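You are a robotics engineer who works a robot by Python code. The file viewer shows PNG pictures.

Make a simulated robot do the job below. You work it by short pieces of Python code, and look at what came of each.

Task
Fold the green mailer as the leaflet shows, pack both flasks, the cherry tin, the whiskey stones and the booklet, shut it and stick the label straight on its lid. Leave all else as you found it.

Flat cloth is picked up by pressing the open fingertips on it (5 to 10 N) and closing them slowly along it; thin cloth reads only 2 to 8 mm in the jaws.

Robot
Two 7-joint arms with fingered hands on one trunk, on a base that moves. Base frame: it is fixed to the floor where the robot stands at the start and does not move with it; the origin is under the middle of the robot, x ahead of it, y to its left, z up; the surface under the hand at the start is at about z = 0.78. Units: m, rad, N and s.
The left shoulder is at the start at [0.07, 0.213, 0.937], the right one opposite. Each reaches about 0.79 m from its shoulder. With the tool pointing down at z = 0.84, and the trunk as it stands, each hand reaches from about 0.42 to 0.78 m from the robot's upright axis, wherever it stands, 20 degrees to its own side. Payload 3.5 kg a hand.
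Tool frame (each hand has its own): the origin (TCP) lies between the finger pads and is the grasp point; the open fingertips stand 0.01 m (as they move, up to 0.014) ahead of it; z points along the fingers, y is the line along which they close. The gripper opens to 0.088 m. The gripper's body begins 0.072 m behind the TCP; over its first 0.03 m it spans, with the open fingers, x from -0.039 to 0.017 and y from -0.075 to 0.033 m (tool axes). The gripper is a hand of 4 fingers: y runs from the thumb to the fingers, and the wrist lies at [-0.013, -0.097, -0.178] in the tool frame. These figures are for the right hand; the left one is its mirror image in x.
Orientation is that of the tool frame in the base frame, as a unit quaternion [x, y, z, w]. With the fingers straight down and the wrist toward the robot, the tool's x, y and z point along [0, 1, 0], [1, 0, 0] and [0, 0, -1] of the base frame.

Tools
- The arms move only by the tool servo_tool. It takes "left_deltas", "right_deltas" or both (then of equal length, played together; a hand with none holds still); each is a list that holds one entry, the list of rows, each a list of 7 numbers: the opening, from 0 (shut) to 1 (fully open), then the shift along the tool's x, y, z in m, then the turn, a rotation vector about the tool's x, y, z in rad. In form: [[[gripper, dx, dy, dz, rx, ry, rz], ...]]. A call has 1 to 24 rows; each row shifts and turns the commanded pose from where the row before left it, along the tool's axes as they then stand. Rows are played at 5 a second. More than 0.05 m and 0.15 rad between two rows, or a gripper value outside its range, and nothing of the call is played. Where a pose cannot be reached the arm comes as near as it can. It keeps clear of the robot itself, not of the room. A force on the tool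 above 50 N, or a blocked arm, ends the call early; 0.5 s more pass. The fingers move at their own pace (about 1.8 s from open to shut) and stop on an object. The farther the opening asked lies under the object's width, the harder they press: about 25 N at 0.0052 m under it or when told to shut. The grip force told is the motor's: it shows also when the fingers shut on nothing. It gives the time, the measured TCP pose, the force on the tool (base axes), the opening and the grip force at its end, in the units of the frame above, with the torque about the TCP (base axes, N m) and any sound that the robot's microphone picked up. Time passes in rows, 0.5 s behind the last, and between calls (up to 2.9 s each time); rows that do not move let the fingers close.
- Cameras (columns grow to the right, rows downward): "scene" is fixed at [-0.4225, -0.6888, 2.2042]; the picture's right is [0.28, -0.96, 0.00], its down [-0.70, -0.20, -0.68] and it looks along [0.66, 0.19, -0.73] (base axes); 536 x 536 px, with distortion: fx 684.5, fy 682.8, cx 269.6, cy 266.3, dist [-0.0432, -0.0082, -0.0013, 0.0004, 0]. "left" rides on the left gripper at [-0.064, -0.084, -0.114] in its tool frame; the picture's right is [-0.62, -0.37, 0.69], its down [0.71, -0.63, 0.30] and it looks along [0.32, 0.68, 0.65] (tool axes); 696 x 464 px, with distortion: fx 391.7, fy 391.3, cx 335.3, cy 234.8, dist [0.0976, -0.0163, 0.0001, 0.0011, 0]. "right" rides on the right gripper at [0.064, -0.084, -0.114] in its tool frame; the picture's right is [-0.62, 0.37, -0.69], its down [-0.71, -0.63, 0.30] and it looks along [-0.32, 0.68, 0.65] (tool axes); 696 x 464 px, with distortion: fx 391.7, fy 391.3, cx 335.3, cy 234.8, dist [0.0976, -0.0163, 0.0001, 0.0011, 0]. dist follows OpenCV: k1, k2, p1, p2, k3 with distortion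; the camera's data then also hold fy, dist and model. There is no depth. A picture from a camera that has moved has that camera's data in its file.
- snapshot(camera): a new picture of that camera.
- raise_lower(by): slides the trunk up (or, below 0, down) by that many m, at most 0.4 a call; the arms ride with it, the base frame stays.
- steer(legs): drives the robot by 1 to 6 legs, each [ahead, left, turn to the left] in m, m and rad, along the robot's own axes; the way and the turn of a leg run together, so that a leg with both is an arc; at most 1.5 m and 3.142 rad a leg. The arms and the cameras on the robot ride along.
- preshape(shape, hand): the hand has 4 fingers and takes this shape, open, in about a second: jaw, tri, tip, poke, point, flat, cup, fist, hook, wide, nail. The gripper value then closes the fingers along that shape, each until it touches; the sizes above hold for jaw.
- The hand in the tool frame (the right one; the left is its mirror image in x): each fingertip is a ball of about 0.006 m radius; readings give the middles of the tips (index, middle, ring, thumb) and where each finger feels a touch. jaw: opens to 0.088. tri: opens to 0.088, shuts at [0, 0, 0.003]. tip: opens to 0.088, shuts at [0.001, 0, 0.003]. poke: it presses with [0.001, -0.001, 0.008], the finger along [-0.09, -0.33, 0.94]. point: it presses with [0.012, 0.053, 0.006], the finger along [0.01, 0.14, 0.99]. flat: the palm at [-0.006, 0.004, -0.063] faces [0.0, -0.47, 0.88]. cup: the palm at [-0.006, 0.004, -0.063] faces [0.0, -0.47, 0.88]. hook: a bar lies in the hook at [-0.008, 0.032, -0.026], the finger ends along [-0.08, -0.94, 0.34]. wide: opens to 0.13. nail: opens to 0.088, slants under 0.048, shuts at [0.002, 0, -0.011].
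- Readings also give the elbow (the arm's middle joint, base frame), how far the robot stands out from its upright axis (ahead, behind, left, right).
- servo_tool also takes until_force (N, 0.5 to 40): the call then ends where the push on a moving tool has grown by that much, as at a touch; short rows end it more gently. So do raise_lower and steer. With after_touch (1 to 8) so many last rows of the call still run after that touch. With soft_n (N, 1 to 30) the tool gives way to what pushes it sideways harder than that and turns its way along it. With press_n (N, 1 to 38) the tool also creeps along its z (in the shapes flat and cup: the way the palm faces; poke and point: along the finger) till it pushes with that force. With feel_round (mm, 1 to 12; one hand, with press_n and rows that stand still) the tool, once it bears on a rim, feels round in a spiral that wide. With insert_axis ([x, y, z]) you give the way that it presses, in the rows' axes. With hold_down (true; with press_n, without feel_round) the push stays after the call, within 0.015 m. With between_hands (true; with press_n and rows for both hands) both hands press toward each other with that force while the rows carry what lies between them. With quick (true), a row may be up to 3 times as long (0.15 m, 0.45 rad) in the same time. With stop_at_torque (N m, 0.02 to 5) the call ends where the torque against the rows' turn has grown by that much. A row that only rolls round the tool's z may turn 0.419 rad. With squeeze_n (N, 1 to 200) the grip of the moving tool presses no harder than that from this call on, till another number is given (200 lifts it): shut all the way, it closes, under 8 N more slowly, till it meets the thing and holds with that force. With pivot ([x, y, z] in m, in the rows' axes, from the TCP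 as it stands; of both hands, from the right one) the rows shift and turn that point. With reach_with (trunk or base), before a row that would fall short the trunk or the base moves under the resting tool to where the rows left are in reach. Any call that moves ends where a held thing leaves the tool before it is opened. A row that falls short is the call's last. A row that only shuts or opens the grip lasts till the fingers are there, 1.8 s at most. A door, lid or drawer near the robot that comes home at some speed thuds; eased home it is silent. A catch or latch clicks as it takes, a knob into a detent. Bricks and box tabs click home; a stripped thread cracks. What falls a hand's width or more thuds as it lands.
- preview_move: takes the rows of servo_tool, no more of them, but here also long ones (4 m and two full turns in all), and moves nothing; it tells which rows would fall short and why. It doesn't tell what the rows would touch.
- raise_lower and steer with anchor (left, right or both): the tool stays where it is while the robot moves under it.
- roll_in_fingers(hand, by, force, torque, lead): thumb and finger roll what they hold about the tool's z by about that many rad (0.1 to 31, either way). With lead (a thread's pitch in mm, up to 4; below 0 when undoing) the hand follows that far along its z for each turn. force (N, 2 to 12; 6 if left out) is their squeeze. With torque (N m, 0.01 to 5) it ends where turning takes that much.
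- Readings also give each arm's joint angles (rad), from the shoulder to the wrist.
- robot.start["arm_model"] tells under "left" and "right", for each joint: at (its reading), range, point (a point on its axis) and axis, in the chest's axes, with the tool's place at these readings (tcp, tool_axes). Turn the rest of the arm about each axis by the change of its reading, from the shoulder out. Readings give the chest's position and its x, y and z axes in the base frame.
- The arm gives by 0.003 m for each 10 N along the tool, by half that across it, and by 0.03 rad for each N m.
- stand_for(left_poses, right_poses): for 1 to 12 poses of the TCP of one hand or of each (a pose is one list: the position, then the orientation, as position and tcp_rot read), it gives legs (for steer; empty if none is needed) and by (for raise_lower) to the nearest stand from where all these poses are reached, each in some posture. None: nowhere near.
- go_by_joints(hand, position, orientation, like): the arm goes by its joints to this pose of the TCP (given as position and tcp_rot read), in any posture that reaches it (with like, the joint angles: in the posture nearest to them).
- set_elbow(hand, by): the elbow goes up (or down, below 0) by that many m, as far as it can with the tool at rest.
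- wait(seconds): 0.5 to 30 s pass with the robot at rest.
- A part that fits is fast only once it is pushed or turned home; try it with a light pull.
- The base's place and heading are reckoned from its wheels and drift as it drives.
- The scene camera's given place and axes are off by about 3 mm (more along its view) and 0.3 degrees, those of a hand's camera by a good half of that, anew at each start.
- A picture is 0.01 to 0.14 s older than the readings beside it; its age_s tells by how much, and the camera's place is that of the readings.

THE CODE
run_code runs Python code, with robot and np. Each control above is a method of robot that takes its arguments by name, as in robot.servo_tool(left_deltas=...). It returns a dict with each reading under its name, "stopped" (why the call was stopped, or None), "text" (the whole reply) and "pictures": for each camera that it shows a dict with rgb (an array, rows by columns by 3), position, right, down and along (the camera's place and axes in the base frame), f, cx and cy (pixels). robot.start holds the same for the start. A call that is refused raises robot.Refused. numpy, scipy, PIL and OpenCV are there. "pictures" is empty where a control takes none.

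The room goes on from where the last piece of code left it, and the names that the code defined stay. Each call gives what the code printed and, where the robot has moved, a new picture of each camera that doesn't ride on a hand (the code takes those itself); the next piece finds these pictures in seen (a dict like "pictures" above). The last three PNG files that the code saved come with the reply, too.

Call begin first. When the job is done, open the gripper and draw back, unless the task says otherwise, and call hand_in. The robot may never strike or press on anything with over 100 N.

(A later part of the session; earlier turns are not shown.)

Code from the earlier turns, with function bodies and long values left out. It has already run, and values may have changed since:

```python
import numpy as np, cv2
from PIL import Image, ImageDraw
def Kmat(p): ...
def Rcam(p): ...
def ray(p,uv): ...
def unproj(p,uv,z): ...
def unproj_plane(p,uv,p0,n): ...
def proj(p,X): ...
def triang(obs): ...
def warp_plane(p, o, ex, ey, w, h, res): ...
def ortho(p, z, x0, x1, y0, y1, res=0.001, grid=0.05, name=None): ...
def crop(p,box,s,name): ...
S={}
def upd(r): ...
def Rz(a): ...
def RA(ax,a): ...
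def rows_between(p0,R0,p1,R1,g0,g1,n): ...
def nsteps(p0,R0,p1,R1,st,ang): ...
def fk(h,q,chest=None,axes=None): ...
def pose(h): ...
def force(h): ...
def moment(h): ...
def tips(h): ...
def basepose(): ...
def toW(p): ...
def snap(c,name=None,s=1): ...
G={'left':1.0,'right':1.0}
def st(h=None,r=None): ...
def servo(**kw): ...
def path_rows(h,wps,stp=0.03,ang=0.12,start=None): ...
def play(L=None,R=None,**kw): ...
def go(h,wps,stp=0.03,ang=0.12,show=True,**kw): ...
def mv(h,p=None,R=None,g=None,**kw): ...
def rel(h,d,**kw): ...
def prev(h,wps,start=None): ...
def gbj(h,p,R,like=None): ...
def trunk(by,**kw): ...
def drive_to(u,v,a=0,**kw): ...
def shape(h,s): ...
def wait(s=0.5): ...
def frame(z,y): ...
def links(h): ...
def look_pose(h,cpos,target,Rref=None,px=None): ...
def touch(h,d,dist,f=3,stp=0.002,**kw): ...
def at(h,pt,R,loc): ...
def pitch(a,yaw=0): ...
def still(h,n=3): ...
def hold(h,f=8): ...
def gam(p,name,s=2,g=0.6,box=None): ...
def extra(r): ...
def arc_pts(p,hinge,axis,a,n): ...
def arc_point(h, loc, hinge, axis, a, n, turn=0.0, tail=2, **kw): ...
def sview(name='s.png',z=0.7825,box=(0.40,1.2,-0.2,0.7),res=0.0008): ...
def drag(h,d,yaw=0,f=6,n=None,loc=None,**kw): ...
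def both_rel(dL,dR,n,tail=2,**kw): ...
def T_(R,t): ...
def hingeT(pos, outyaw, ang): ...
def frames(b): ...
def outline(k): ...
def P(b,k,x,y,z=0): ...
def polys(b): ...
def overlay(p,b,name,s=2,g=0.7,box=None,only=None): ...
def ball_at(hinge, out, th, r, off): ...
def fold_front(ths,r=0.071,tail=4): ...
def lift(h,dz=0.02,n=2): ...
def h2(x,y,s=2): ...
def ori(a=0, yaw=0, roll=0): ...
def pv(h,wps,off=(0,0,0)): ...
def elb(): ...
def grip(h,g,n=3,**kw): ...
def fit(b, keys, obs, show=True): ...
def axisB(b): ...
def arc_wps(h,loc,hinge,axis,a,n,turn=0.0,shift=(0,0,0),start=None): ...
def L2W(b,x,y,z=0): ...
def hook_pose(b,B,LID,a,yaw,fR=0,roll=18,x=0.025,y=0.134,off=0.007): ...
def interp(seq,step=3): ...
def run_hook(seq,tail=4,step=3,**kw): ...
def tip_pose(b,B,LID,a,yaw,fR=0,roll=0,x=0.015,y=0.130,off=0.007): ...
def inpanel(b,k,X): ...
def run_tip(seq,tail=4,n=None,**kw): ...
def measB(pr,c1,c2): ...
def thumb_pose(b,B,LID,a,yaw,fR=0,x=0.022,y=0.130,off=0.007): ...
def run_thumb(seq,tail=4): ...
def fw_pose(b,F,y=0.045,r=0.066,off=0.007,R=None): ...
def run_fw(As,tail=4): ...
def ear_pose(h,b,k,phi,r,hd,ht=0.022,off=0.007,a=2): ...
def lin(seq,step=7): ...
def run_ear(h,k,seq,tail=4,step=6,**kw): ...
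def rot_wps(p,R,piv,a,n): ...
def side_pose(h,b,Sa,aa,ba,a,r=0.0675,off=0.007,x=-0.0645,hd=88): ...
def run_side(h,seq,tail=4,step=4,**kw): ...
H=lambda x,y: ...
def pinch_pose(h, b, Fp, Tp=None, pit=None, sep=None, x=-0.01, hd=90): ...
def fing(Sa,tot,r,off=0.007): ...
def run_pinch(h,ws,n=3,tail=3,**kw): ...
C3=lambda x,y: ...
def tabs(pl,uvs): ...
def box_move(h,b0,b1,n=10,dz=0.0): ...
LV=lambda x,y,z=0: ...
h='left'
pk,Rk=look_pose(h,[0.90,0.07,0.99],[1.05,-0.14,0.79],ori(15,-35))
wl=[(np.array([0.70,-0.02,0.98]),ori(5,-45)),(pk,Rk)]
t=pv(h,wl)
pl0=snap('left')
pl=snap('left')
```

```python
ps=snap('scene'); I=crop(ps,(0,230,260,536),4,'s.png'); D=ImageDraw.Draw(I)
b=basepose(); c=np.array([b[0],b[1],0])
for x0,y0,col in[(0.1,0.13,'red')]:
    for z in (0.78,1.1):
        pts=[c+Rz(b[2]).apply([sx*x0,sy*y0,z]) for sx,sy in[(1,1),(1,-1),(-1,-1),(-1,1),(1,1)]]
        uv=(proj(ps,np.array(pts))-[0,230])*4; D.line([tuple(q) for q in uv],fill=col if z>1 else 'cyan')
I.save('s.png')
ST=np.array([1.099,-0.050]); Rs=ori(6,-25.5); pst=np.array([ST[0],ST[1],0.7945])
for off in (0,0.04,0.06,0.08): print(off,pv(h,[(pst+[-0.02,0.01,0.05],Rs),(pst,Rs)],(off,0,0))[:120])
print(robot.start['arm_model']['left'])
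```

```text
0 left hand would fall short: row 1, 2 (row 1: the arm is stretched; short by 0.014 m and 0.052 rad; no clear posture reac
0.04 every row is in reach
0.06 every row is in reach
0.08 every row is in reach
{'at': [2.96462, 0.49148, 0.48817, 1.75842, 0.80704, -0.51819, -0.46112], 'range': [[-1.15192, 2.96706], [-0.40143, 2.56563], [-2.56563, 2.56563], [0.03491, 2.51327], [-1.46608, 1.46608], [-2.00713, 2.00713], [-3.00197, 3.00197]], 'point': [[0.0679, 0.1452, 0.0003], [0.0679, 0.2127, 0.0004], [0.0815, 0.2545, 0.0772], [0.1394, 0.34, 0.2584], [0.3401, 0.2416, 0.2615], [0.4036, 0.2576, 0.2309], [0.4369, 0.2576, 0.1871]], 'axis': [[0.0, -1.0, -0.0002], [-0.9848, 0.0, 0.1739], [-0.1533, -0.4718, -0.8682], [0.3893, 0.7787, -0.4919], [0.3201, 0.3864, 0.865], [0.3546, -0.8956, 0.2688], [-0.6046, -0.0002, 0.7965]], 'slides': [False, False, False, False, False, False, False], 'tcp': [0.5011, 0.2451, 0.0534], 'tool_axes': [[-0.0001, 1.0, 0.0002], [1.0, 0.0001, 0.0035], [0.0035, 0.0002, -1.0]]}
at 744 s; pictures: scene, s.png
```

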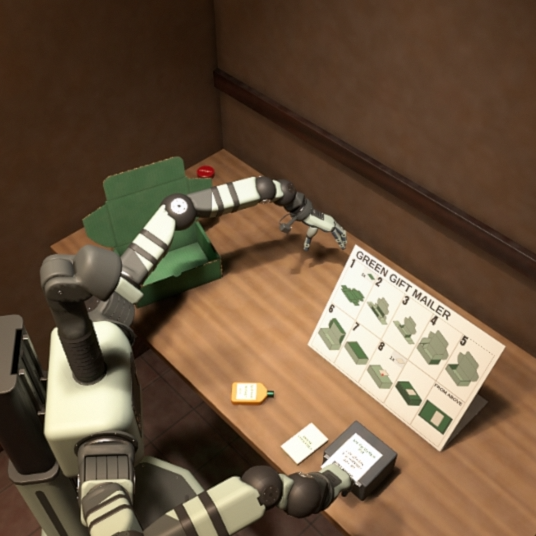

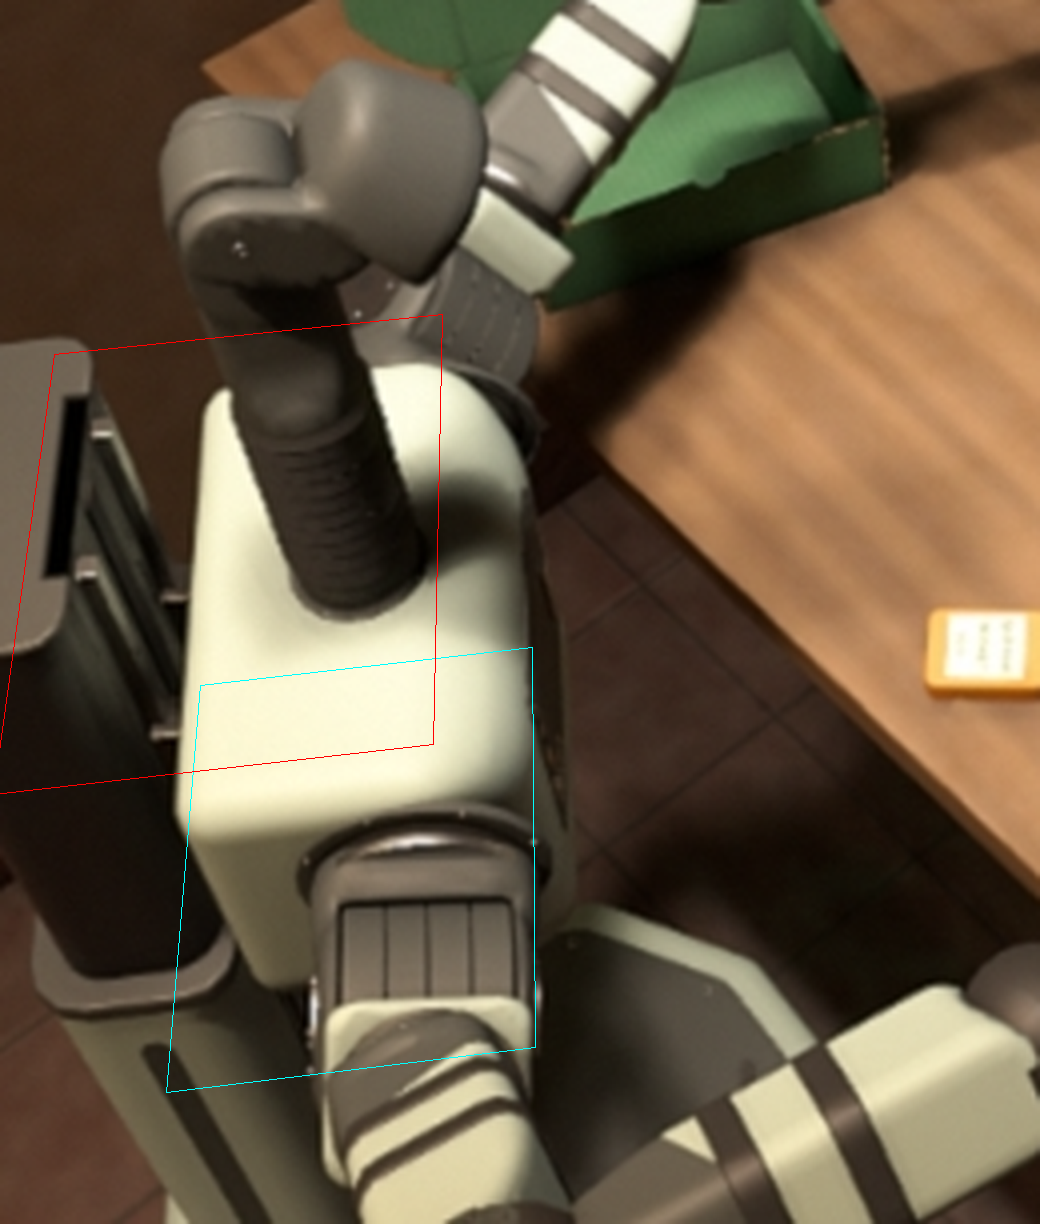

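```python
b=basepose(); drive_to(b[0]+0.065,b[1]-0.01,b[2],anchor='left'); elb()
mv(h,pst+[-0.012,0.006,0.05],Rs,g=0.9); elb()
pl=snap('left'); gam(pl,'l1.png',s=1.5,g=0.8); ortho(pl,0.799,1.0,1.2,-0.3,0.04,res=0.0004,name='o.png'); print(tips(h))
```

```text
base [  0.2834   0.026  -35.7339]
elbows [0.712 0.297 1.081] [ 0.139 -0.407  1.182]
L p [ 1.0913 -0.0445  0.8455] y [ 0.9  -0.42  0.11] z [ 0.1  -0.05 -0.99] F [-0.1  0.3  0.4] w 0.0783 gf 0.1
elbows [0.75  0.154 1.079] [ 0.141 -0.408  1.183]
[[ 1.1312 -0.0685  0.8476]
 [ 1.1376 -0.0563  0.8477]
 [ 1.1424 -0.0434  0.849 ]
 [ 1.0498 -0.0246  0.8389]]
at 750 s; pictures: scene, l1.png, o.png
```

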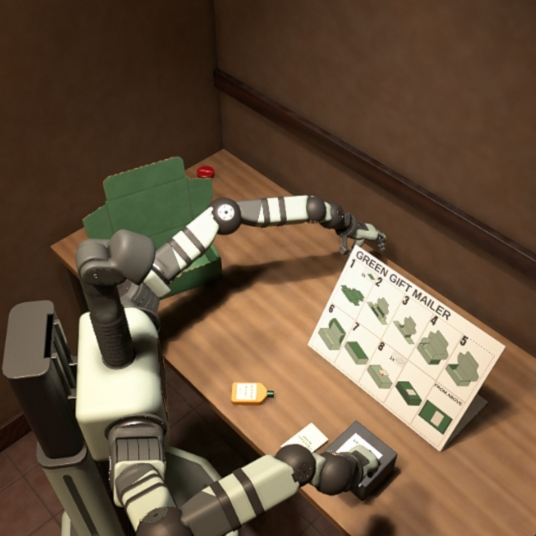

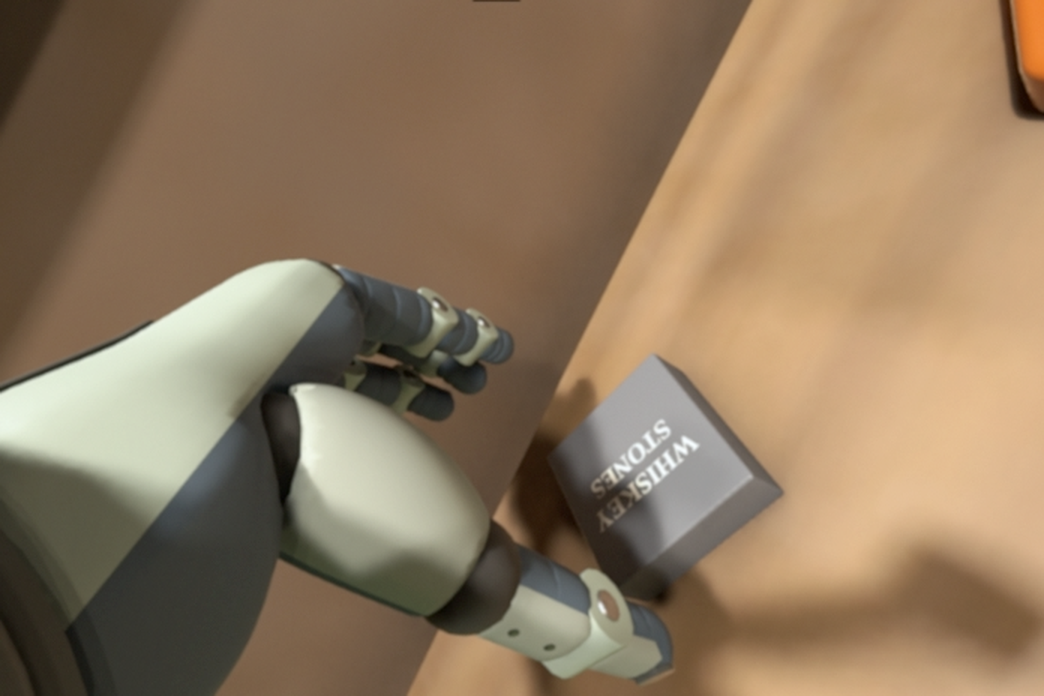

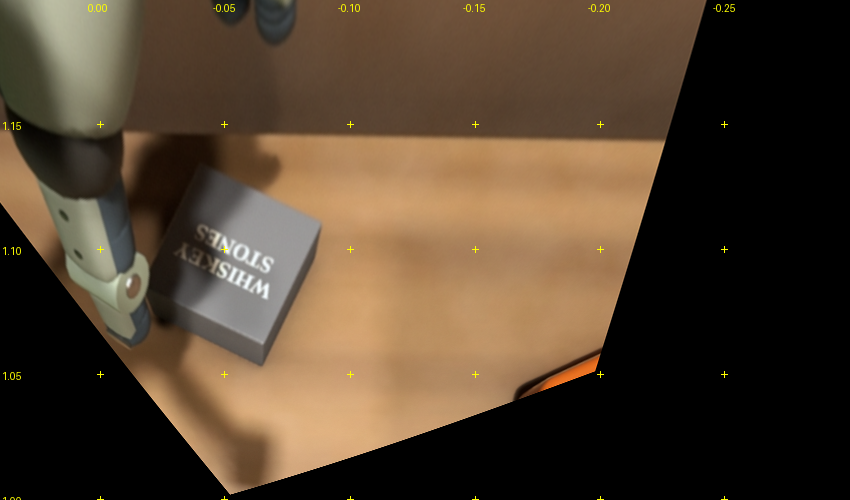

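```python
Rs=ori(2,-26); pst=np.array([1.0963,-0.057,0.7935])
t=pv(h,[(pst+[0,0,0.03],Rs),(pst,Rs)]); print(t); assert t.startswith('every')
mv(h,pst+[0,0,0.03],Rs,g=0.8); mv(h,pst+[0,0,0.03],Rs)
r=mv(h,pst,Rs,stp=0.004,until_force=3); print(tips(h))
pl=snap('left'); gam(pl,'l0.png',s=1.2,g=0.8)
grip(h,0.0,n=2,squeeze_n=10); print(tips(h))
rel(h,[-0.005,0,0.03],stp=0.01); wait(0.6)
pl=snap('left'); gam(pl,'l1.png',s=1.2,g=0.8)
```

```text
every row is in reach
L p [ 1.0953 -0.0576  0.8227] y [ 0.9  -0.44  0.03] z [ 0.03 -0.01 -1.  ] F [-0.6  0.6 -0.2] w 0.0725 gf 10.9
L p [ 1.096  -0.0566  0.823 ] y [ 0.9  -0.44  0.03] z [ 0.03 -0.01 -1.  ] F [0.6 0.8 1. ] w 0.0719 gf 0.0
L p [ 1.094 -0.056  0.794] y [ 0.9  -0.43  0.04] z [ 0.03 -0.02 -1.  ] F [-0.3  0.4 -0.6] w 0.0719 gf 0.0
[[ 1.1285 -0.0784  0.7921]
 [ 1.1354 -0.0661  0.7928]
 [ 1.1416 -0.0531  0.7945]
 [ 1.0562 -0.0384  0.7892]]
   L mF [ 0.27  0.09 -0.19] | L touch I[ 1.113 -0.07   0.791] M[ 1.12  -0.058  0.791] R[ 1.126 -0.045  0.794] T[ 1.065 -0.042  0.789] | R mF [ 0.37 -0.07 -0.15]
L p [ 1.0922 -0.0546  0.793 ] y [ 0.9  -0.43  0.04] z [ 0.03 -0.02 -1.  ] F [ 0.5 -0.5  0.3] w 0.0513 gf 10.1
[[ 1.1169 -0.0724  0.7909]
 [ 1.1223 -0.0595  0.7908]
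 [ 1.1287 -0.0471  0.7938]
 [ 1.0602 -0.0409  0.7889]]
   L touch I[ 1.109 -0.072  0.823] M[ 1.116 -0.059  0.822] R[ 1.121 -0.047  0.825] T[ 1.06  -0.044  0.82 ]
L p [ 1.0883 -0.0561  0.8238] y [ 0.9  -0.43  0.04] z [ 0.03 -0.02 -1.  ] F [ 0.1 -0.  -0.4] w 0.0513 gf 10.6
   L mF [ 0.19 -0.17 -0.69] | L touch I[ 1.11  -0.072  0.821] M[ 1.116 -0.06   0.822] R[ 1.122 -0.046  0.825] T[ 1.062 -0.043  0.82 ] | R mF [ 0.12 -0.2  -0.33]
at 758 s; pictures: scene, l0.png, l1.png
```

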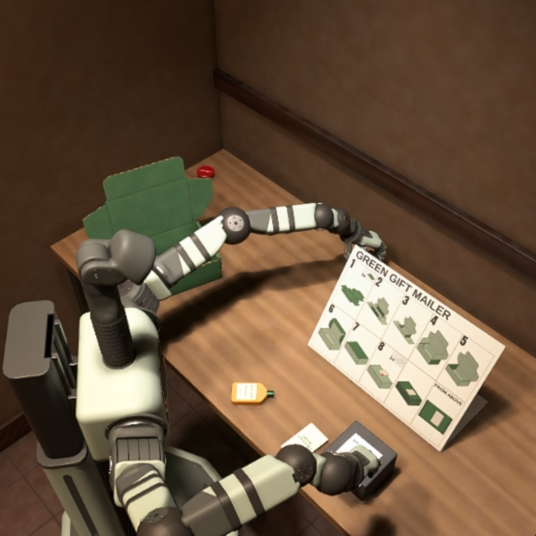

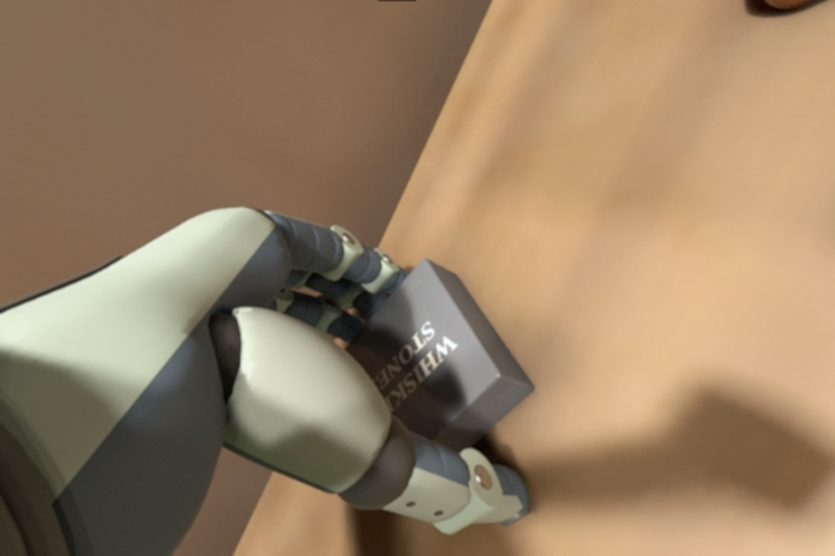

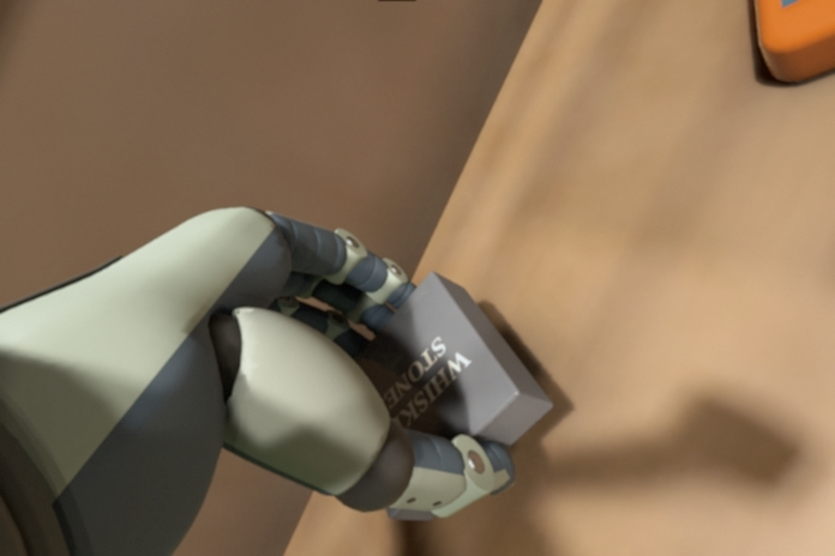

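```python
mv(h,[0.97,0.03,0.87],ori(2,-40)); elb()
b=basepose(); drive_to(b[0]-0.2,b[1]-0.03,b[2]); st(h); elb()
Rp=ori(2,-55); pp=np.array([0.70,-0.085,0.7935])
t=pv(h,[(pp+[0,0,0.06],Rp),(pp,Rp)]); print(t); assert t.startswith('every')
mv(h,pp+[0,0,0.06],Rp); mv(h,pp+[0,0,0.012],Rp,stp=0.015); elb()
r=mv(h,pp-[0,0,0.004],Rp,stp=0.002,until_force=1.5)
grip(h,0.85,n=2); rel(h,[0,0,0.08])
pl=snap('left'); gam(pl,'l1.png',s=1.2,g=0.8)
```

```text
L touch I[0.989 0.009 0.868] M[0.998 0.02  0.867] R[1.006 0.031 0.871] T[0.949 0.049 0.865]
L p [0.9713 0.0301 0.8696] y [ 0.77 -0.64  0.04] z [ 0.03 -0.02 -1.  ] F [-0.2  0.3 -0.7] w 0.0512 gf 10.3
elbows [0.705 0.295 1.095] [ 0.139 -0.405  1.182]
   L touch I[ 0.784 -0.027  0.869] M[ 0.794 -0.015  0.869] R[ 0.803 -0.005  0.872] T[0.744 0.014 0.866]
base [  0.0776  -0.0073 -35.8485]
L p [ 0.7677 -0.0054  0.8704] y [ 0.76 -0.65  0.04] z [ 0.03 -0.02 -1.  ] F [ 0.2 -1.1 -1.5] w 0.0512 gf 10.2
elbows [0.505 0.263 1.097] [-0.064 -0.44   1.183]
every row is in reach
   L touch I[ 0.711 -0.113  0.849] M[ 0.723 -0.105  0.85 ] R[ 0.735 -0.097  0.853] T[ 0.684 -0.064  0.848]
L p [ 0.701  -0.0883  0.852 ] y [ 0.57 -0.82  0.04] z [ 0.02 -0.03 -1.  ] F [ 0.5 -0.1 -1.6] w 0.0512 gf 10.4
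   L touch I[ 0.711 -0.109  0.805] M[ 0.722 -0.101  0.804] R[ 0.734 -0.092  0.808] T[ 0.683 -0.06   0.802]
L p [ 0.7001 -0.0846  0.8065] y [ 0.57 -0.82  0.04] z [ 0.02 -0.03 -1.  ] F [ 0.3 -0.3 -1.5] w 0.0512 gf 10.3
elbows [0.519 0.239 1.089] [-0.064 -0.44   1.183]
  STOPPED: stopped in row 9 (left hand): the force on the tool changed by as much as was asked; the commanded pose now lies on the 
   L touch I[ 0.713 -0.106  0.791] M[ 0.724 -0.098  0.792] R[ 0.736 -0.089  0.795] T[ 0.685 -0.057  0.79 ]
L p [ 0.7019 -0.0814  0.7942] y [ 0.57 -0.82  0.03] z [ 0.02 -0.02 -1.  ] F [-0.1  0.   0.2] w 0.0512 gf 10.0
   L mF [ 0.32 -0.07  0.08] | R mF [-0.28 -0.06  0.  ]
L p [ 0.702  -0.0816  0.7943] y [ 0.57 -0.82  0.03] z [ 0.02 -0.02 -1.  ] F [0.2 0.3 0. ] w 0.0757 gf 0.1
L p [ 0.7037 -0.0814  0.8708] y [ 0.57 -0.82  0.03] z [ 0.02 -0.02 -1.  ] F [ 0.1 -0.3 -0.5] w 0.0757 gf 0.0
at 770 s; pictures: scene, l1.png
```

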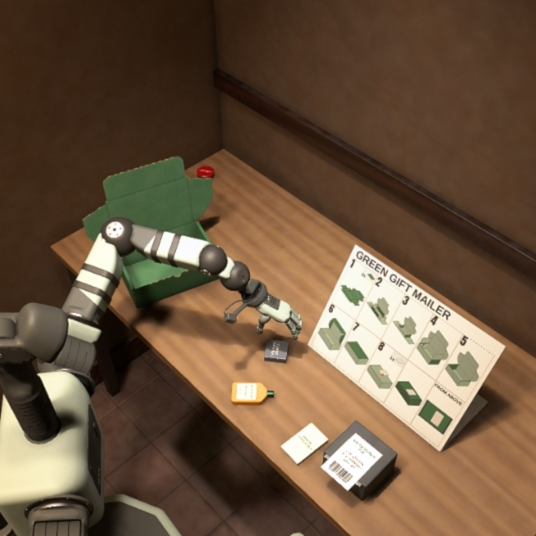

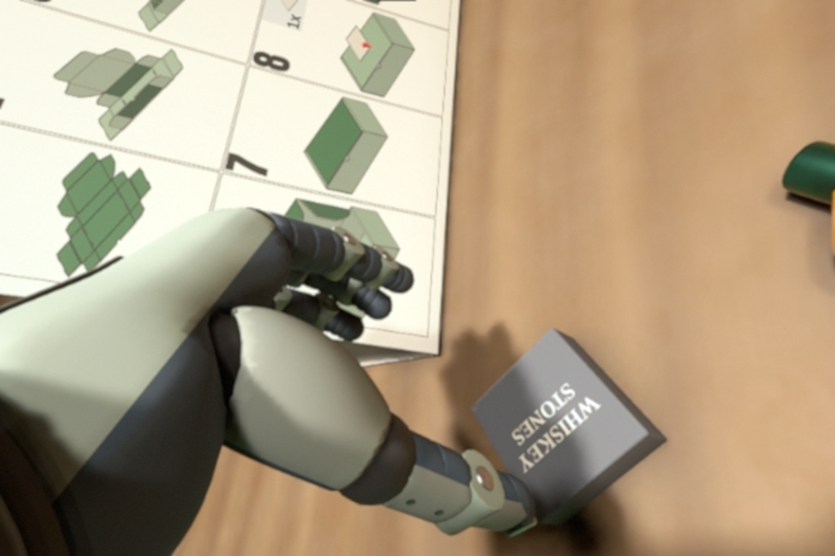

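```python
mv(h,[0.76,0.04,0.89],ori(20,-65)); shape(h,'poke'); print(S['left_fingertips'])
b=basepose(); drive_to(b[0]+0.235,b[1]+0.02,b[2]); st(h); elb()
Rq=ori(25,-82)
t=pv(h,[(np.array([1.03,-0.09,0.86]),Rq),(np.array([1.025,-0.2,0.81]),Rq)]); print(t); assert t.startswith('every')
mv(h,[1.03,-0.09,0.86],Rq); elb()
pl=snap('left'); gam(pl,'l1.png',s=1.5,g=0.8); ortho(pl,0.801,0.92,1.2,-0.34,-0.05,res=0.0004,name='o.png')
```

```text
L p [0.7566 0.04   0.8903] y [ 0.39 -0.85  0.35] z [ 0.14 -0.32 -0.94] F [-0.2  1.   0.8] w 0.0757 gf 0.0
[[-0.0021, 0.004, 0.0026], [0.0082, -0.003, -0.0356], [0.0207, -0.0054, -0.0429], [-0.0092, 0.0, -0.0334]]
base [  0.3143   0.0127 -35.6766]
L p [0.9913 0.0607 0.8892] y [ 0.4  -0.85  0.34] z [ 0.14 -0.31 -0.94] F [0.2 0.  0.5] w 0.0001 gf 0.0
elbows [0.703 0.36  1.028] [ 0.169 -0.417  1.182]
every row is in reach
L p [ 1.029  -0.0913  0.862 ] y [ 0.13 -0.9   0.42] z [ 0.06 -0.41 -0.91] F [ 0.6 -0.  -0.4] w 0.0001 gf 0.1
elbows [0.775 0.227 1.053] [ 0.17 -0.42  1.18]
at 777 s; pictures: scene, l1.png, o.png
```

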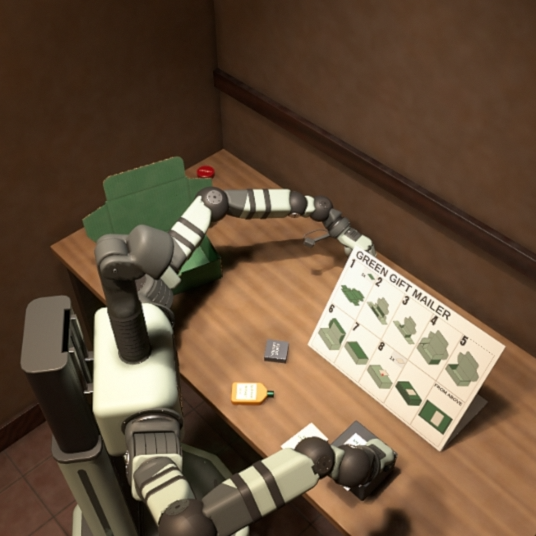

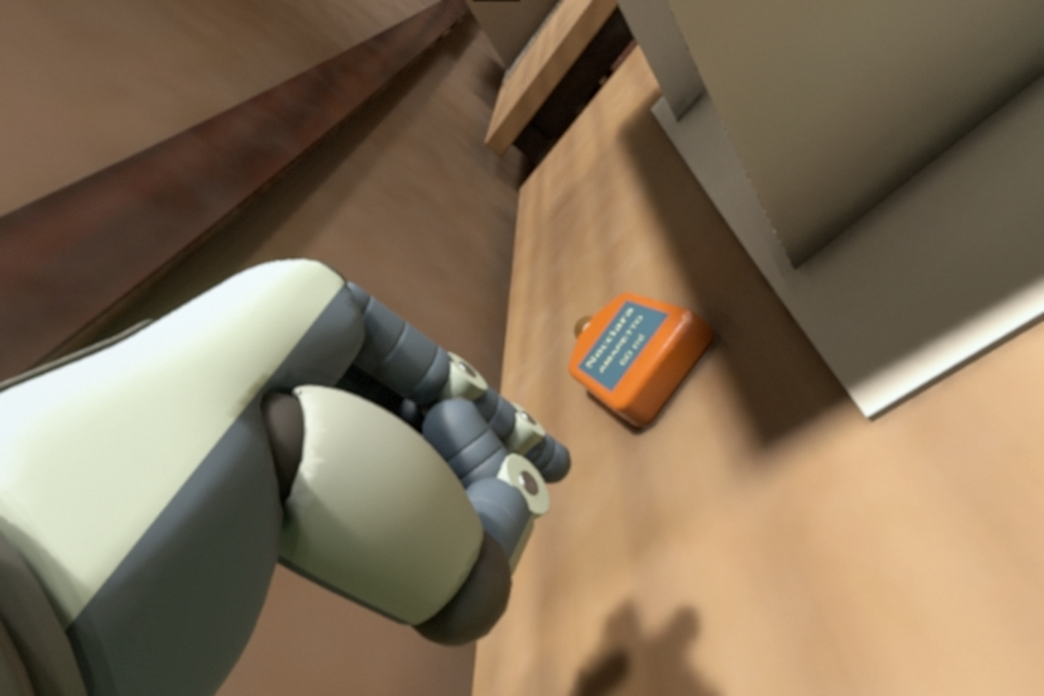

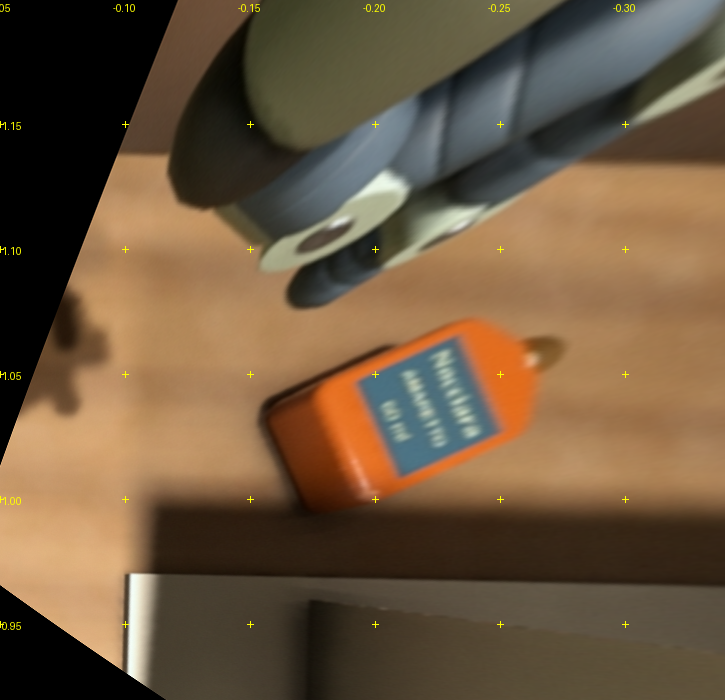

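```python
PK={'left':np.array([-0.002,0.004,0.0026]),'right':np.array([0.002,0.004,0.0026])}
Rq=ori(22,-82)
p1=at(h,[1.030,-0.205,0.825],Rq,PK[h])
mv(h,p1+[0,0.02,0.012],Rq); mv(h,p1,Rq); elb()
touch(h,[0,0,-1],0.03,2,0.0015); print(tips(h)[0])
p,R=pose(h)
rows=still(h,3)+path_rows(h,[(p+[0.012,0.07,0],None,None,14)])
r=play(L=rows,press_n=4); st(h); print(tips(h)[0]); elb()
pl=snap('left'); gam(pl,'l1.png',s=1.5,g=0.8)
```

```text
L p [ 1.0327 -0.1799  0.8377] y [ 0.13 -0.92  0.38] z [ 0.05 -0.38 -0.92] F [ 0.  -0.2  0.5] w 0.0001 gf 0.2
L p [ 1.0313 -0.2006  0.8249] y [ 0.13 -0.92  0.37] z [ 0.05 -0.37 -0.93] F [-0.1  0.1  0.3] w 0.0001 gf 0.0
elbows [0.788 0.128 1.03 ] [ 0.17 -0.42  1.18]
  STOPPED: stopped in row 14 (left hand): the force on the tool changed by as much as was asked; the commanded pose now lies on the
   L touch I[ 1.029 -0.199  0.799]
L p [ 1.0313 -0.1991  0.8068] y [ 0.13 -0.92  0.37] z [ 0.05 -0.37 -0.93] F [ 0.4 -0.   2.1] w 0.0001 gf 0.0
[ 1.0287 -0.2002  0.8037]
   L touch I[ 1.04  -0.134  0.798]
L p [ 1.0428 -0.1303  0.8057] y [ 0.13 -0.92  0.37] z [ 0.05 -0.37 -0.93] F [-0.8 -1.5  4.4] w 0.0001 gf 0.1
[ 1.0411 -0.1321  0.804 ]
elbows [0.788 0.174 1.024] [ 0.169 -0.416  1.182]
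at 786 s; pictures: scene, l1.png
```

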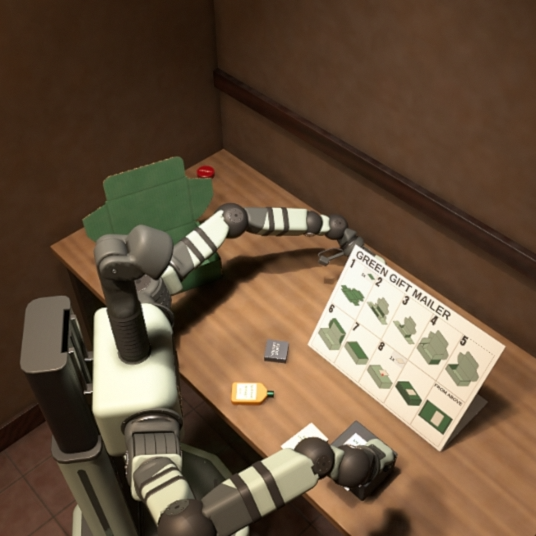

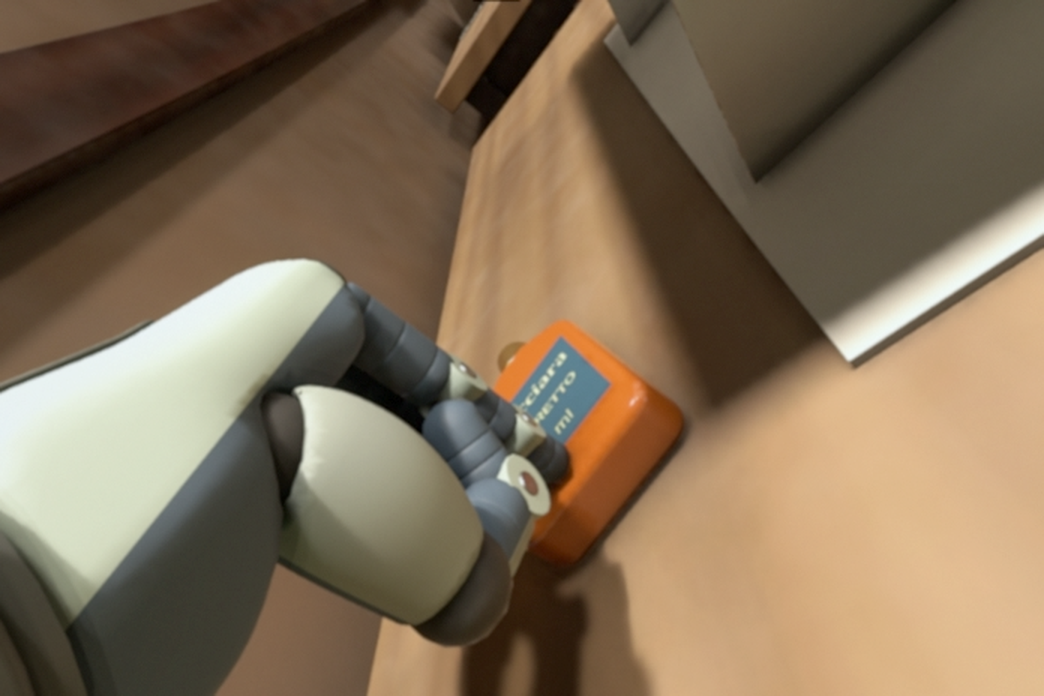

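```python
lift(h,0.008); rel(h,[0.005,-0.014,0]); touch(h,[0,0,-1],0.015,2,0.0015)
p,R=pose(h)
rows=still(h,2)+path_rows(h,[(p+[0.012,0.075,0],ori(22,-76),None,14)])
r=play(L=rows,press_n=4); st(h); elb()
p,R=pose(h)
r=play(L=path_rows(h,[(p+[-0.005,0.07,0],ori(22,-66),None,14)]),press_n=4); st(h); print(tips(h)[0]); elb()
lift(h,0.03); mv(h,[1.04,0.03,0.88],ori(8,-25)); elb()
pl=snap('left'); gam(pl,'l1.png',s=1.5,g=0.8); ortho(pl,0.799,0.92,1.2,-0.16,0.1,res=0.0004,name='o.png')
```

```text
L p [ 1.042  -0.1281  0.8113] y [ 0.13 -0.92  0.37] z [ 0.05 -0.37 -0.93] F [-0.3  0.3 -0.3] w 0.0001 gf 0.0
L p [ 1.0475 -0.142   0.8121] y [ 0.12 -0.92  0.37] z [ 0.05 -0.37 -0.93] F [ 0.5  0.2 -0.3] w 0.0001 gf 0.1
  STOPPED: stopped in row 6 (left hand): the force on the tool changed by as much as was asked; the commanded pose now lies on the 
   L touch I[ 1.045 -0.146  0.801]
L p [ 1.0473 -0.143   0.808 ] y [ 0.12 -0.92  0.37] z [ 0.05 -0.37 -0.93] F [ 0.8 -0.4  0.6] w 0.0001 gf 0.2
   L touch I[ 1.057 -0.073  0.8  ]
L p [ 1.0591 -0.0685  0.807 ] y [ 0.23 -0.9   0.38] z [ 0.09 -0.37 -0.93] F [ 0.  -1.4  4.5] w 0.0001 gf 0.1
elbows [0.784 0.216 1.029] [ 0.169 -0.416  1.182]
   L touch I[ 1.053 -0.003  0.8  ]
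L p [1.0536 0.0026 0.8061] y [ 0.38 -0.85  0.38] z [ 0.16 -0.34 -0.93] F [ 0.6 -1.6  4. ] w 0.0001 gf 0.0
[ 1.0545 -0.0017  0.8047]
elbows [0.755 0.282 1.04 ] [ 0.171 -0.416  1.182]
L p [1.0527 0.0028 0.8336] y [ 0.38 -0.85  0.37] z [ 0.15 -0.34 -0.93] F [ 0.5  0.6 -0.2] w 0.0001 gf 0.0
L p [1.0389 0.0298 0.8783] y [ 0.9  -0.42  0.14] z [ 0.13 -0.05 -0.99] F [ 0.2 -0.1 -0.3] w 0.0001 gf 0.0
elbows [0.735 0.277 1.113] [ 0.169 -0.416  1.184]
at 800 s; pictures: scene, l1.png, o.png
```

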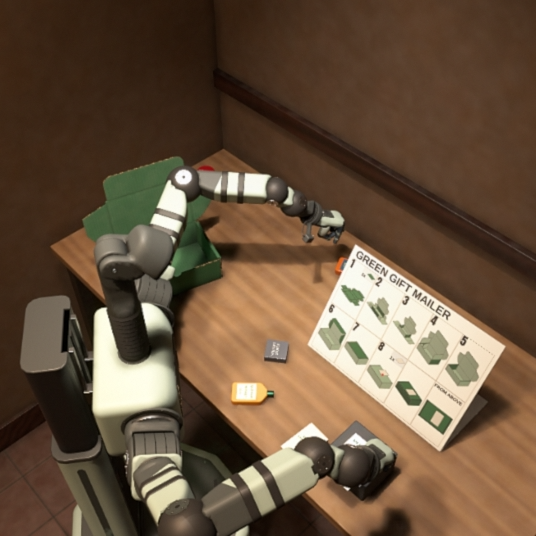

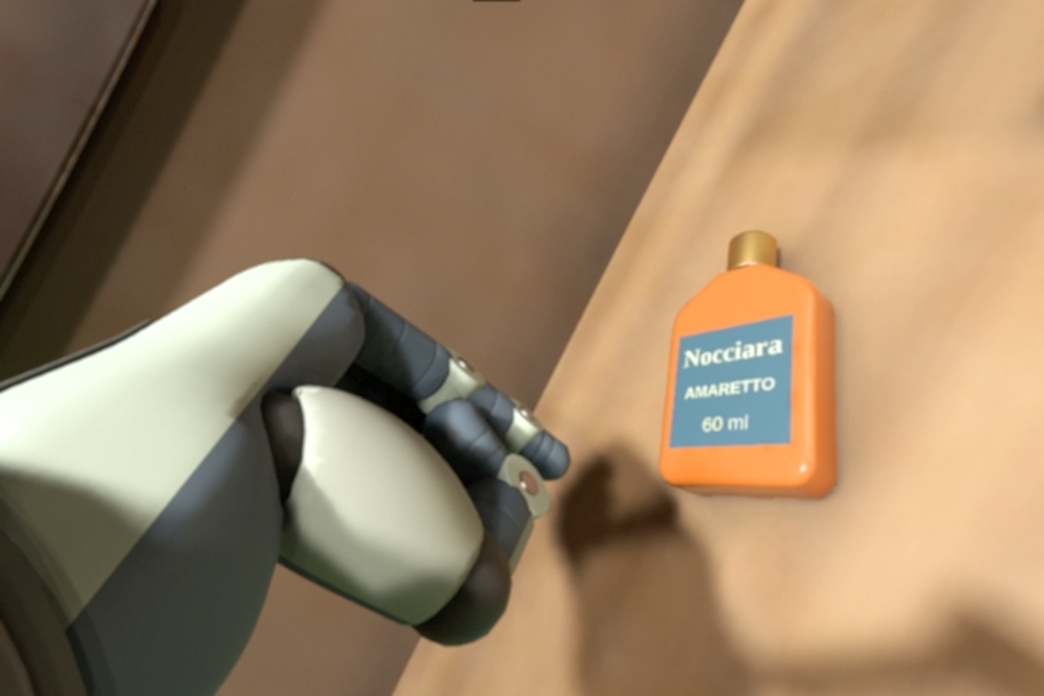

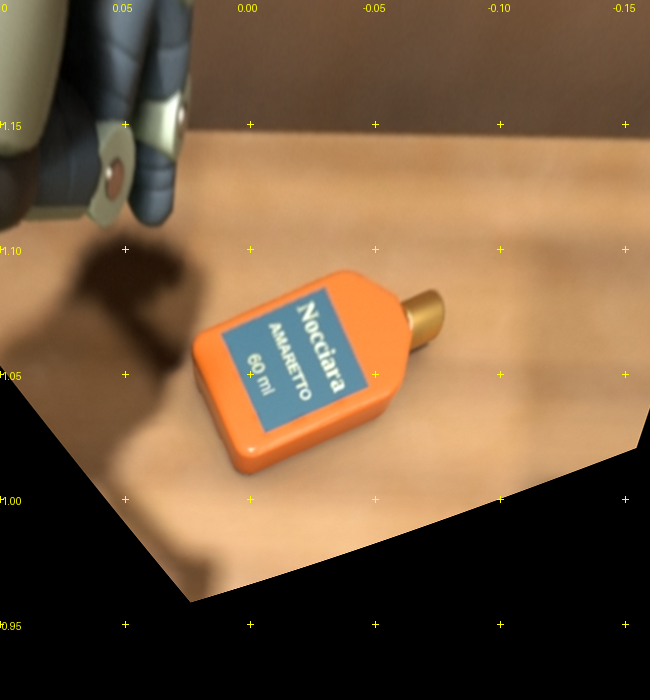

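```python
shape(h,'jaw')
Rs=ori(2,23.5); pst=np.array([1.0572,-0.0208,0.7935])
t=pv(h,[(pst+[0,0.01,0.05],Rs),(pst,Rs)]); print(t); assert t.startswith('every')
mv(h,pst+[0,0.02,0.06],Rs,g=0.88); elb(); print(links(h)[-3:])
mv(h,pst+[0,0,0.03],Rs); mv(h,pst+[0,0,0.03],Rs); print(links(h)[-3:])
pl=snap('left'); gam(pl,'l0.png',s=1.2,g=0.8); ortho(pl,0.799,0.98,1.14,-0.1,0.06,res=0.0004,name='o.png')
```

```text
every row is in reach
L p [ 1.0579 -0.0007  0.8545] y [0.92 0.4  0.03] z [ 0.03  0.01 -1.  ] F [-0.6 -0.9 -0.8] w 0.0775 gf 0.0
elbows [0.762 0.111 1.118] [ 0.169 -0.416  1.184]
[[ 0.916  -0.0446  1.0875]
 [ 0.9577 -0.0268  1.0312]
 [ 0.9894 -0.0132  0.9884]]
L p [ 1.0578 -0.0221  0.8223] y [0.92 0.4  0.04] z [ 0.04  0.01 -1.  ] F [ 0.4 -0.1 -1. ] w 0.0775 gf 0.0
L p [ 1.0586 -0.0203  0.8256] y [0.92 0.4  0.04] z [ 0.03  0.02 -1.  ] F [ 0.2 -0.5  0.7] w 0.0775 gf 0.0
[[ 0.9159 -0.0684  1.0571]
 [ 0.9573 -0.0499  1.0008]
 [ 0.9891 -0.0359  0.9581]]
at 805 s; pictures: scene, l0.png, o.png
```

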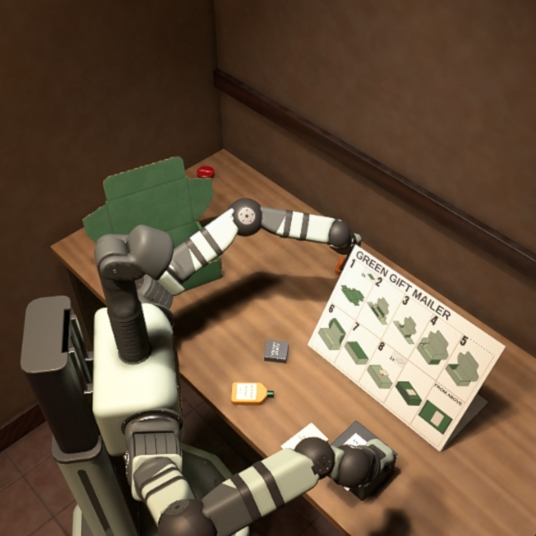

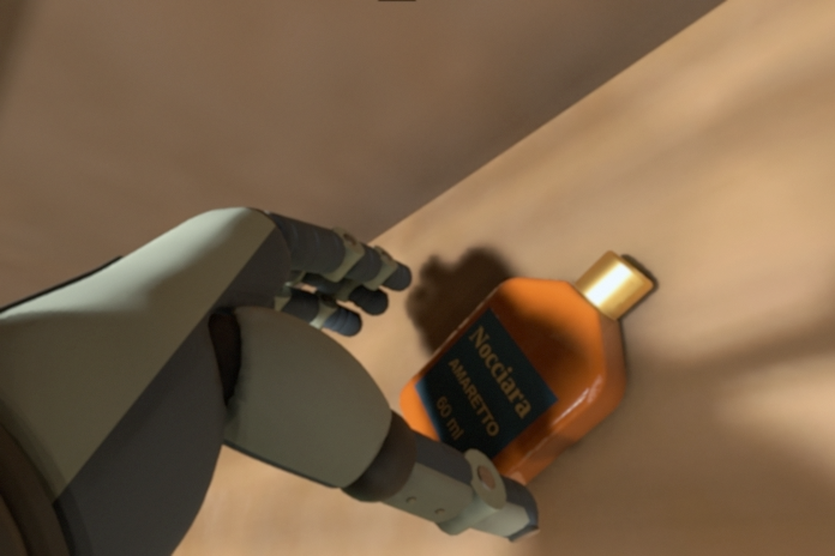

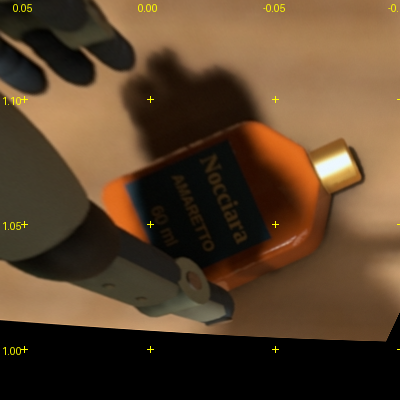

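```python
p,R=pose(h)
Rs=ori(2,3); pst=np.array([1.0565,-0.0195,0.7935])
go(h,[(p+[0,0.02,0.01],None,1.0),(pst+[0,0.0,0.035],Rs)],stp=0.01,ang=0.06); print(links(h)[-3:]); elb()
mv(h,pst+[0,0,0.025],Rs); print(links(h)[-3:])
L_=links(h)[-3]; assert L_[1]>-0.04
r=mv(h,pst,Rs,stp=0.004,until_force=3); print(tips(h)); print(links(h)[-3:])
grip(h,0.0,n=2,squeeze_n=12); print(tips(h))
pl=snap('left'); gam(pl,'l0.png',s=1.2,g=0.7)
rel(h,[0,0.02,0.03],stp=0.01); wait(0.6)
pl=snap('left'); gam(pl,'l1.png',s=1.2,g=0.7)
```

```text
L p [ 1.0553 -0.0194  0.8279] y [1.   0.05 0.04] z [ 0.04 -0.   -1.  ] F [ 0.4  0.8 -0.2] w 0.081 gf 0.0
[[ 0.9083 -0.01    1.0639]
 [ 0.9485 -0.0105  1.0038]
 [ 0.9833 -0.0091  0.9612]]
elbows [0.767 0.158 1.115] [ 0.168 -0.418  1.183]
L p [ 1.0575 -0.0192  0.8176] y [1.   0.06 0.03] z [ 0.03  0.   -1.  ] F [0.8 0.1 0. ] w 0.081 gf 0.1
[[ 0.912  -0.0117  1.0545]
 [ 0.9518 -0.0113  0.9941]
 [ 0.9863 -0.0092  0.9514]]
L p [ 1.0574 -0.0195  0.7942] y [1.   0.05 0.03] z [ 0.03  0.   -1.  ] F [ 0.   0.  -0.7] w 0.081 gf 0.0
[[ 1.1078 -0.0214  0.7933]
 [ 1.1074 -0.0077  0.7924]
 [ 1.1072  0.0064  0.7961]
 [ 1.0073 -0.0222  0.7913]]
[[ 0.9138 -0.0118  1.0326]
 [ 0.9521 -0.0124  0.9713]
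 [ 0.9866 -0.0107  0.9285]]
   L mF [-0.01 -0.09  0.23] | L touch I[ 1.089 -0.025  0.793] M[ 1.084 -0.01   0.792] T[ 1.026 -0.02   0.791] | R mF [ 0.14  0.18 -0.11]
L p [ 1.0574 -0.0194  0.7943] y [1.   0.05 0.03] z [ 0.03  0.   -1.  ] F [0.9 0.4 0.9] w 0.0557 gf 10.7
[[ 1.0948 -0.0221  0.7926]
 [ 1.0885 -0.0095  0.7919]
 [ 1.0838  0.0049  0.7952]
 [ 1.0214 -0.0222  0.7911]]
   L touch I[ 1.087 -0.003  0.824] M[1.082 0.009 0.823] R[1.076 0.023 0.826] T[1.027 0.    0.822]
L p [1.0547 0.0006 0.8253] y [1.   0.05 0.03] z [ 0.03  0.   -1.  ] F [-0.1  0.8 -0.7] w 0.0525 gf 11.5
   L mF [ 0.14  0.2  -0.63] | L touch I[ 1.087 -0.004  0.823] M[1.081 0.01  0.823] R[1.076 0.024 0.826] T[1.025 0.    0.821] | R mF [-0.26  0.09 -0.04]
at 814 s; pictures: scene, l0.png, l1.png
```

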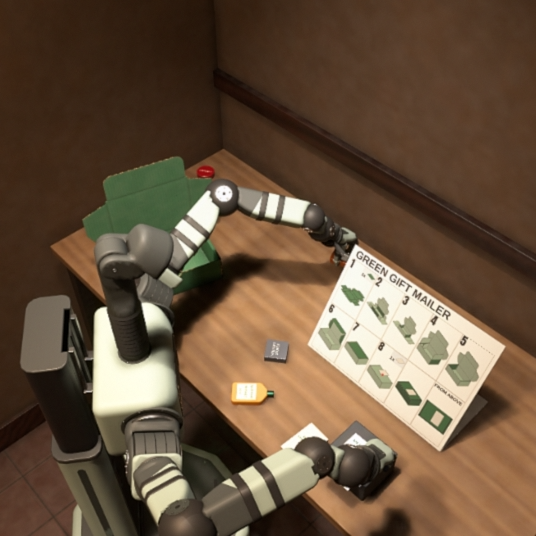

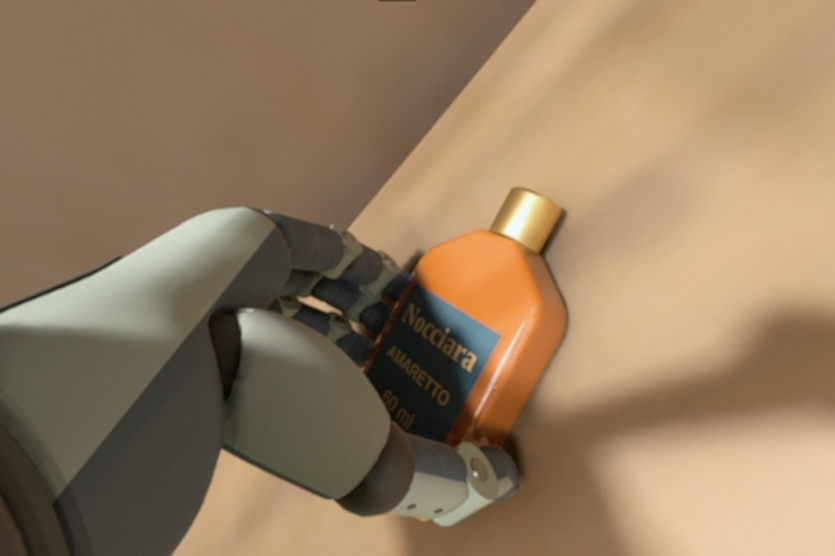

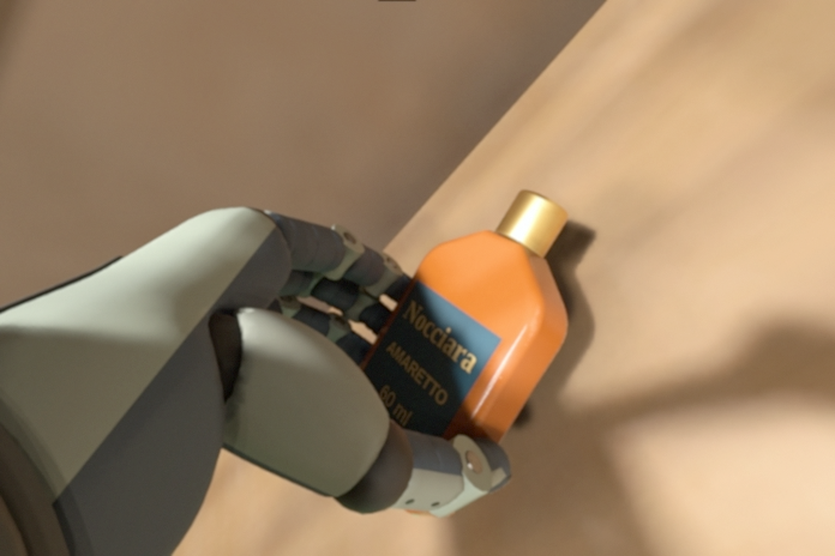

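```python
mv(h,[1.04,0.05,0.87],ori(2,-3)); elb()
b=basepose(); drive_to(b[0]-0.28,b[1]-0.06,b[2]); st(h); elb()
Rp=ori(2,-25); pp=np.array([0.688,-0.235,0.7935])
wl=[(np.array([0.70,-0.03,0.88]),ori(2,-15)),(pp+[0,0,0.07],Rp)]
t=pv(h,wl+[(pp,Rp)]); print(t); assert t.startswith('every')
go(h,wl); mv(h,pp+[0,0,0.012],Rp,stp=0.015); elb()
r=mv(h,pp-[0,0,0.004],Rp,stp=0.002,until_force=1.5)
grip(h,0.85,n=2); rel(h,[-0.01,0,0.09])
pl=snap('left'); gam(pl,'l1.png',s=1.2,g=0.8)
```

```text
L touch I[1.072 0.042 0.867] M[1.067 0.056 0.867] R[1.064 0.069 0.87 ] T[1.012 0.051 0.864]
L p [1.04   0.0497 0.8689] y [ 1.   -0.05  0.04] z [ 0.04 -0.   -1.  ] F [-0.8  0.1 -1.3] w 0.0527 gf 12.4
elbows [0.745 0.237 1.129] [ 0.174 -0.42   1.186]
  STOPPED: stopped in leg 1: the held thing left the tool; the commanded pose is now the measured one
base [  0.2826   0.0069 -35.7912]
L p [1.0072 0.0403 0.8703] y [ 1.   -0.06  0.04] z [ 0.04 -0.   -1.  ] F [0.4 0.1 0.3] w 0.0101 gf 12.0
elbows [0.71  0.23  1.131] [ 0.136 -0.426  1.183]
left hand would fall short: row 1, 2 (row 1: joint 4 at its end (1 is at the shoulder); short by 0.057 m and 0.035 rad; another posture of the arm reaches the last pose; with reach_with the robot looks for a place from which the r
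Traceback (most recent call last):
  File "code134", line 6, in <module>
    t=pv(h,wl+[(pp,Rp)]); print(t); assert t.startswith('every')
                                           ~~~~~~~~~~~~^^^^^^^^^
AssertionError
at 817 s; pictures: scene
```

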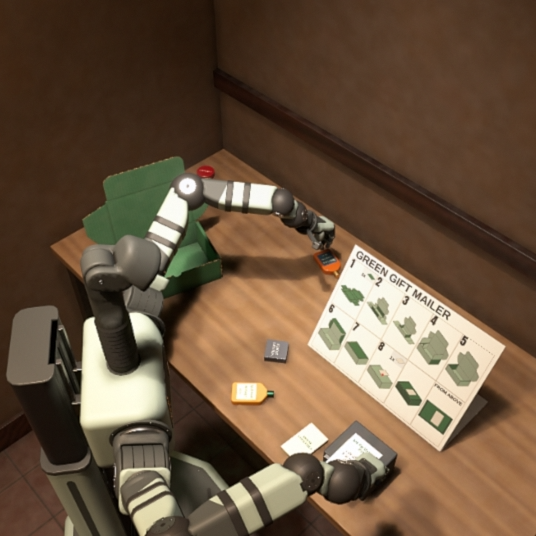

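```python
print(S.get('heard'))
G[h]=1.0; mv(h,[0.99,0.06,0.89],ori(2,-15),g=1.0)
pl=snap('left'); gam(pl,'l1.png',s=1.5,g=0.8); ortho(pl,0.799,0.88,1.14,-0.12,0.14,res=0.0004,name='o.png')
```

```text
click, click, click, click
L p [0.9882 0.0594 0.8882] y [ 0.96 -0.26  0.04] z [ 0.04 -0.01 -1.  ] F [ 0.5 -0.1  0.7] w 0.0426 gf 0.0
at 819 s; pictures: scene, l1.png, o.png
```

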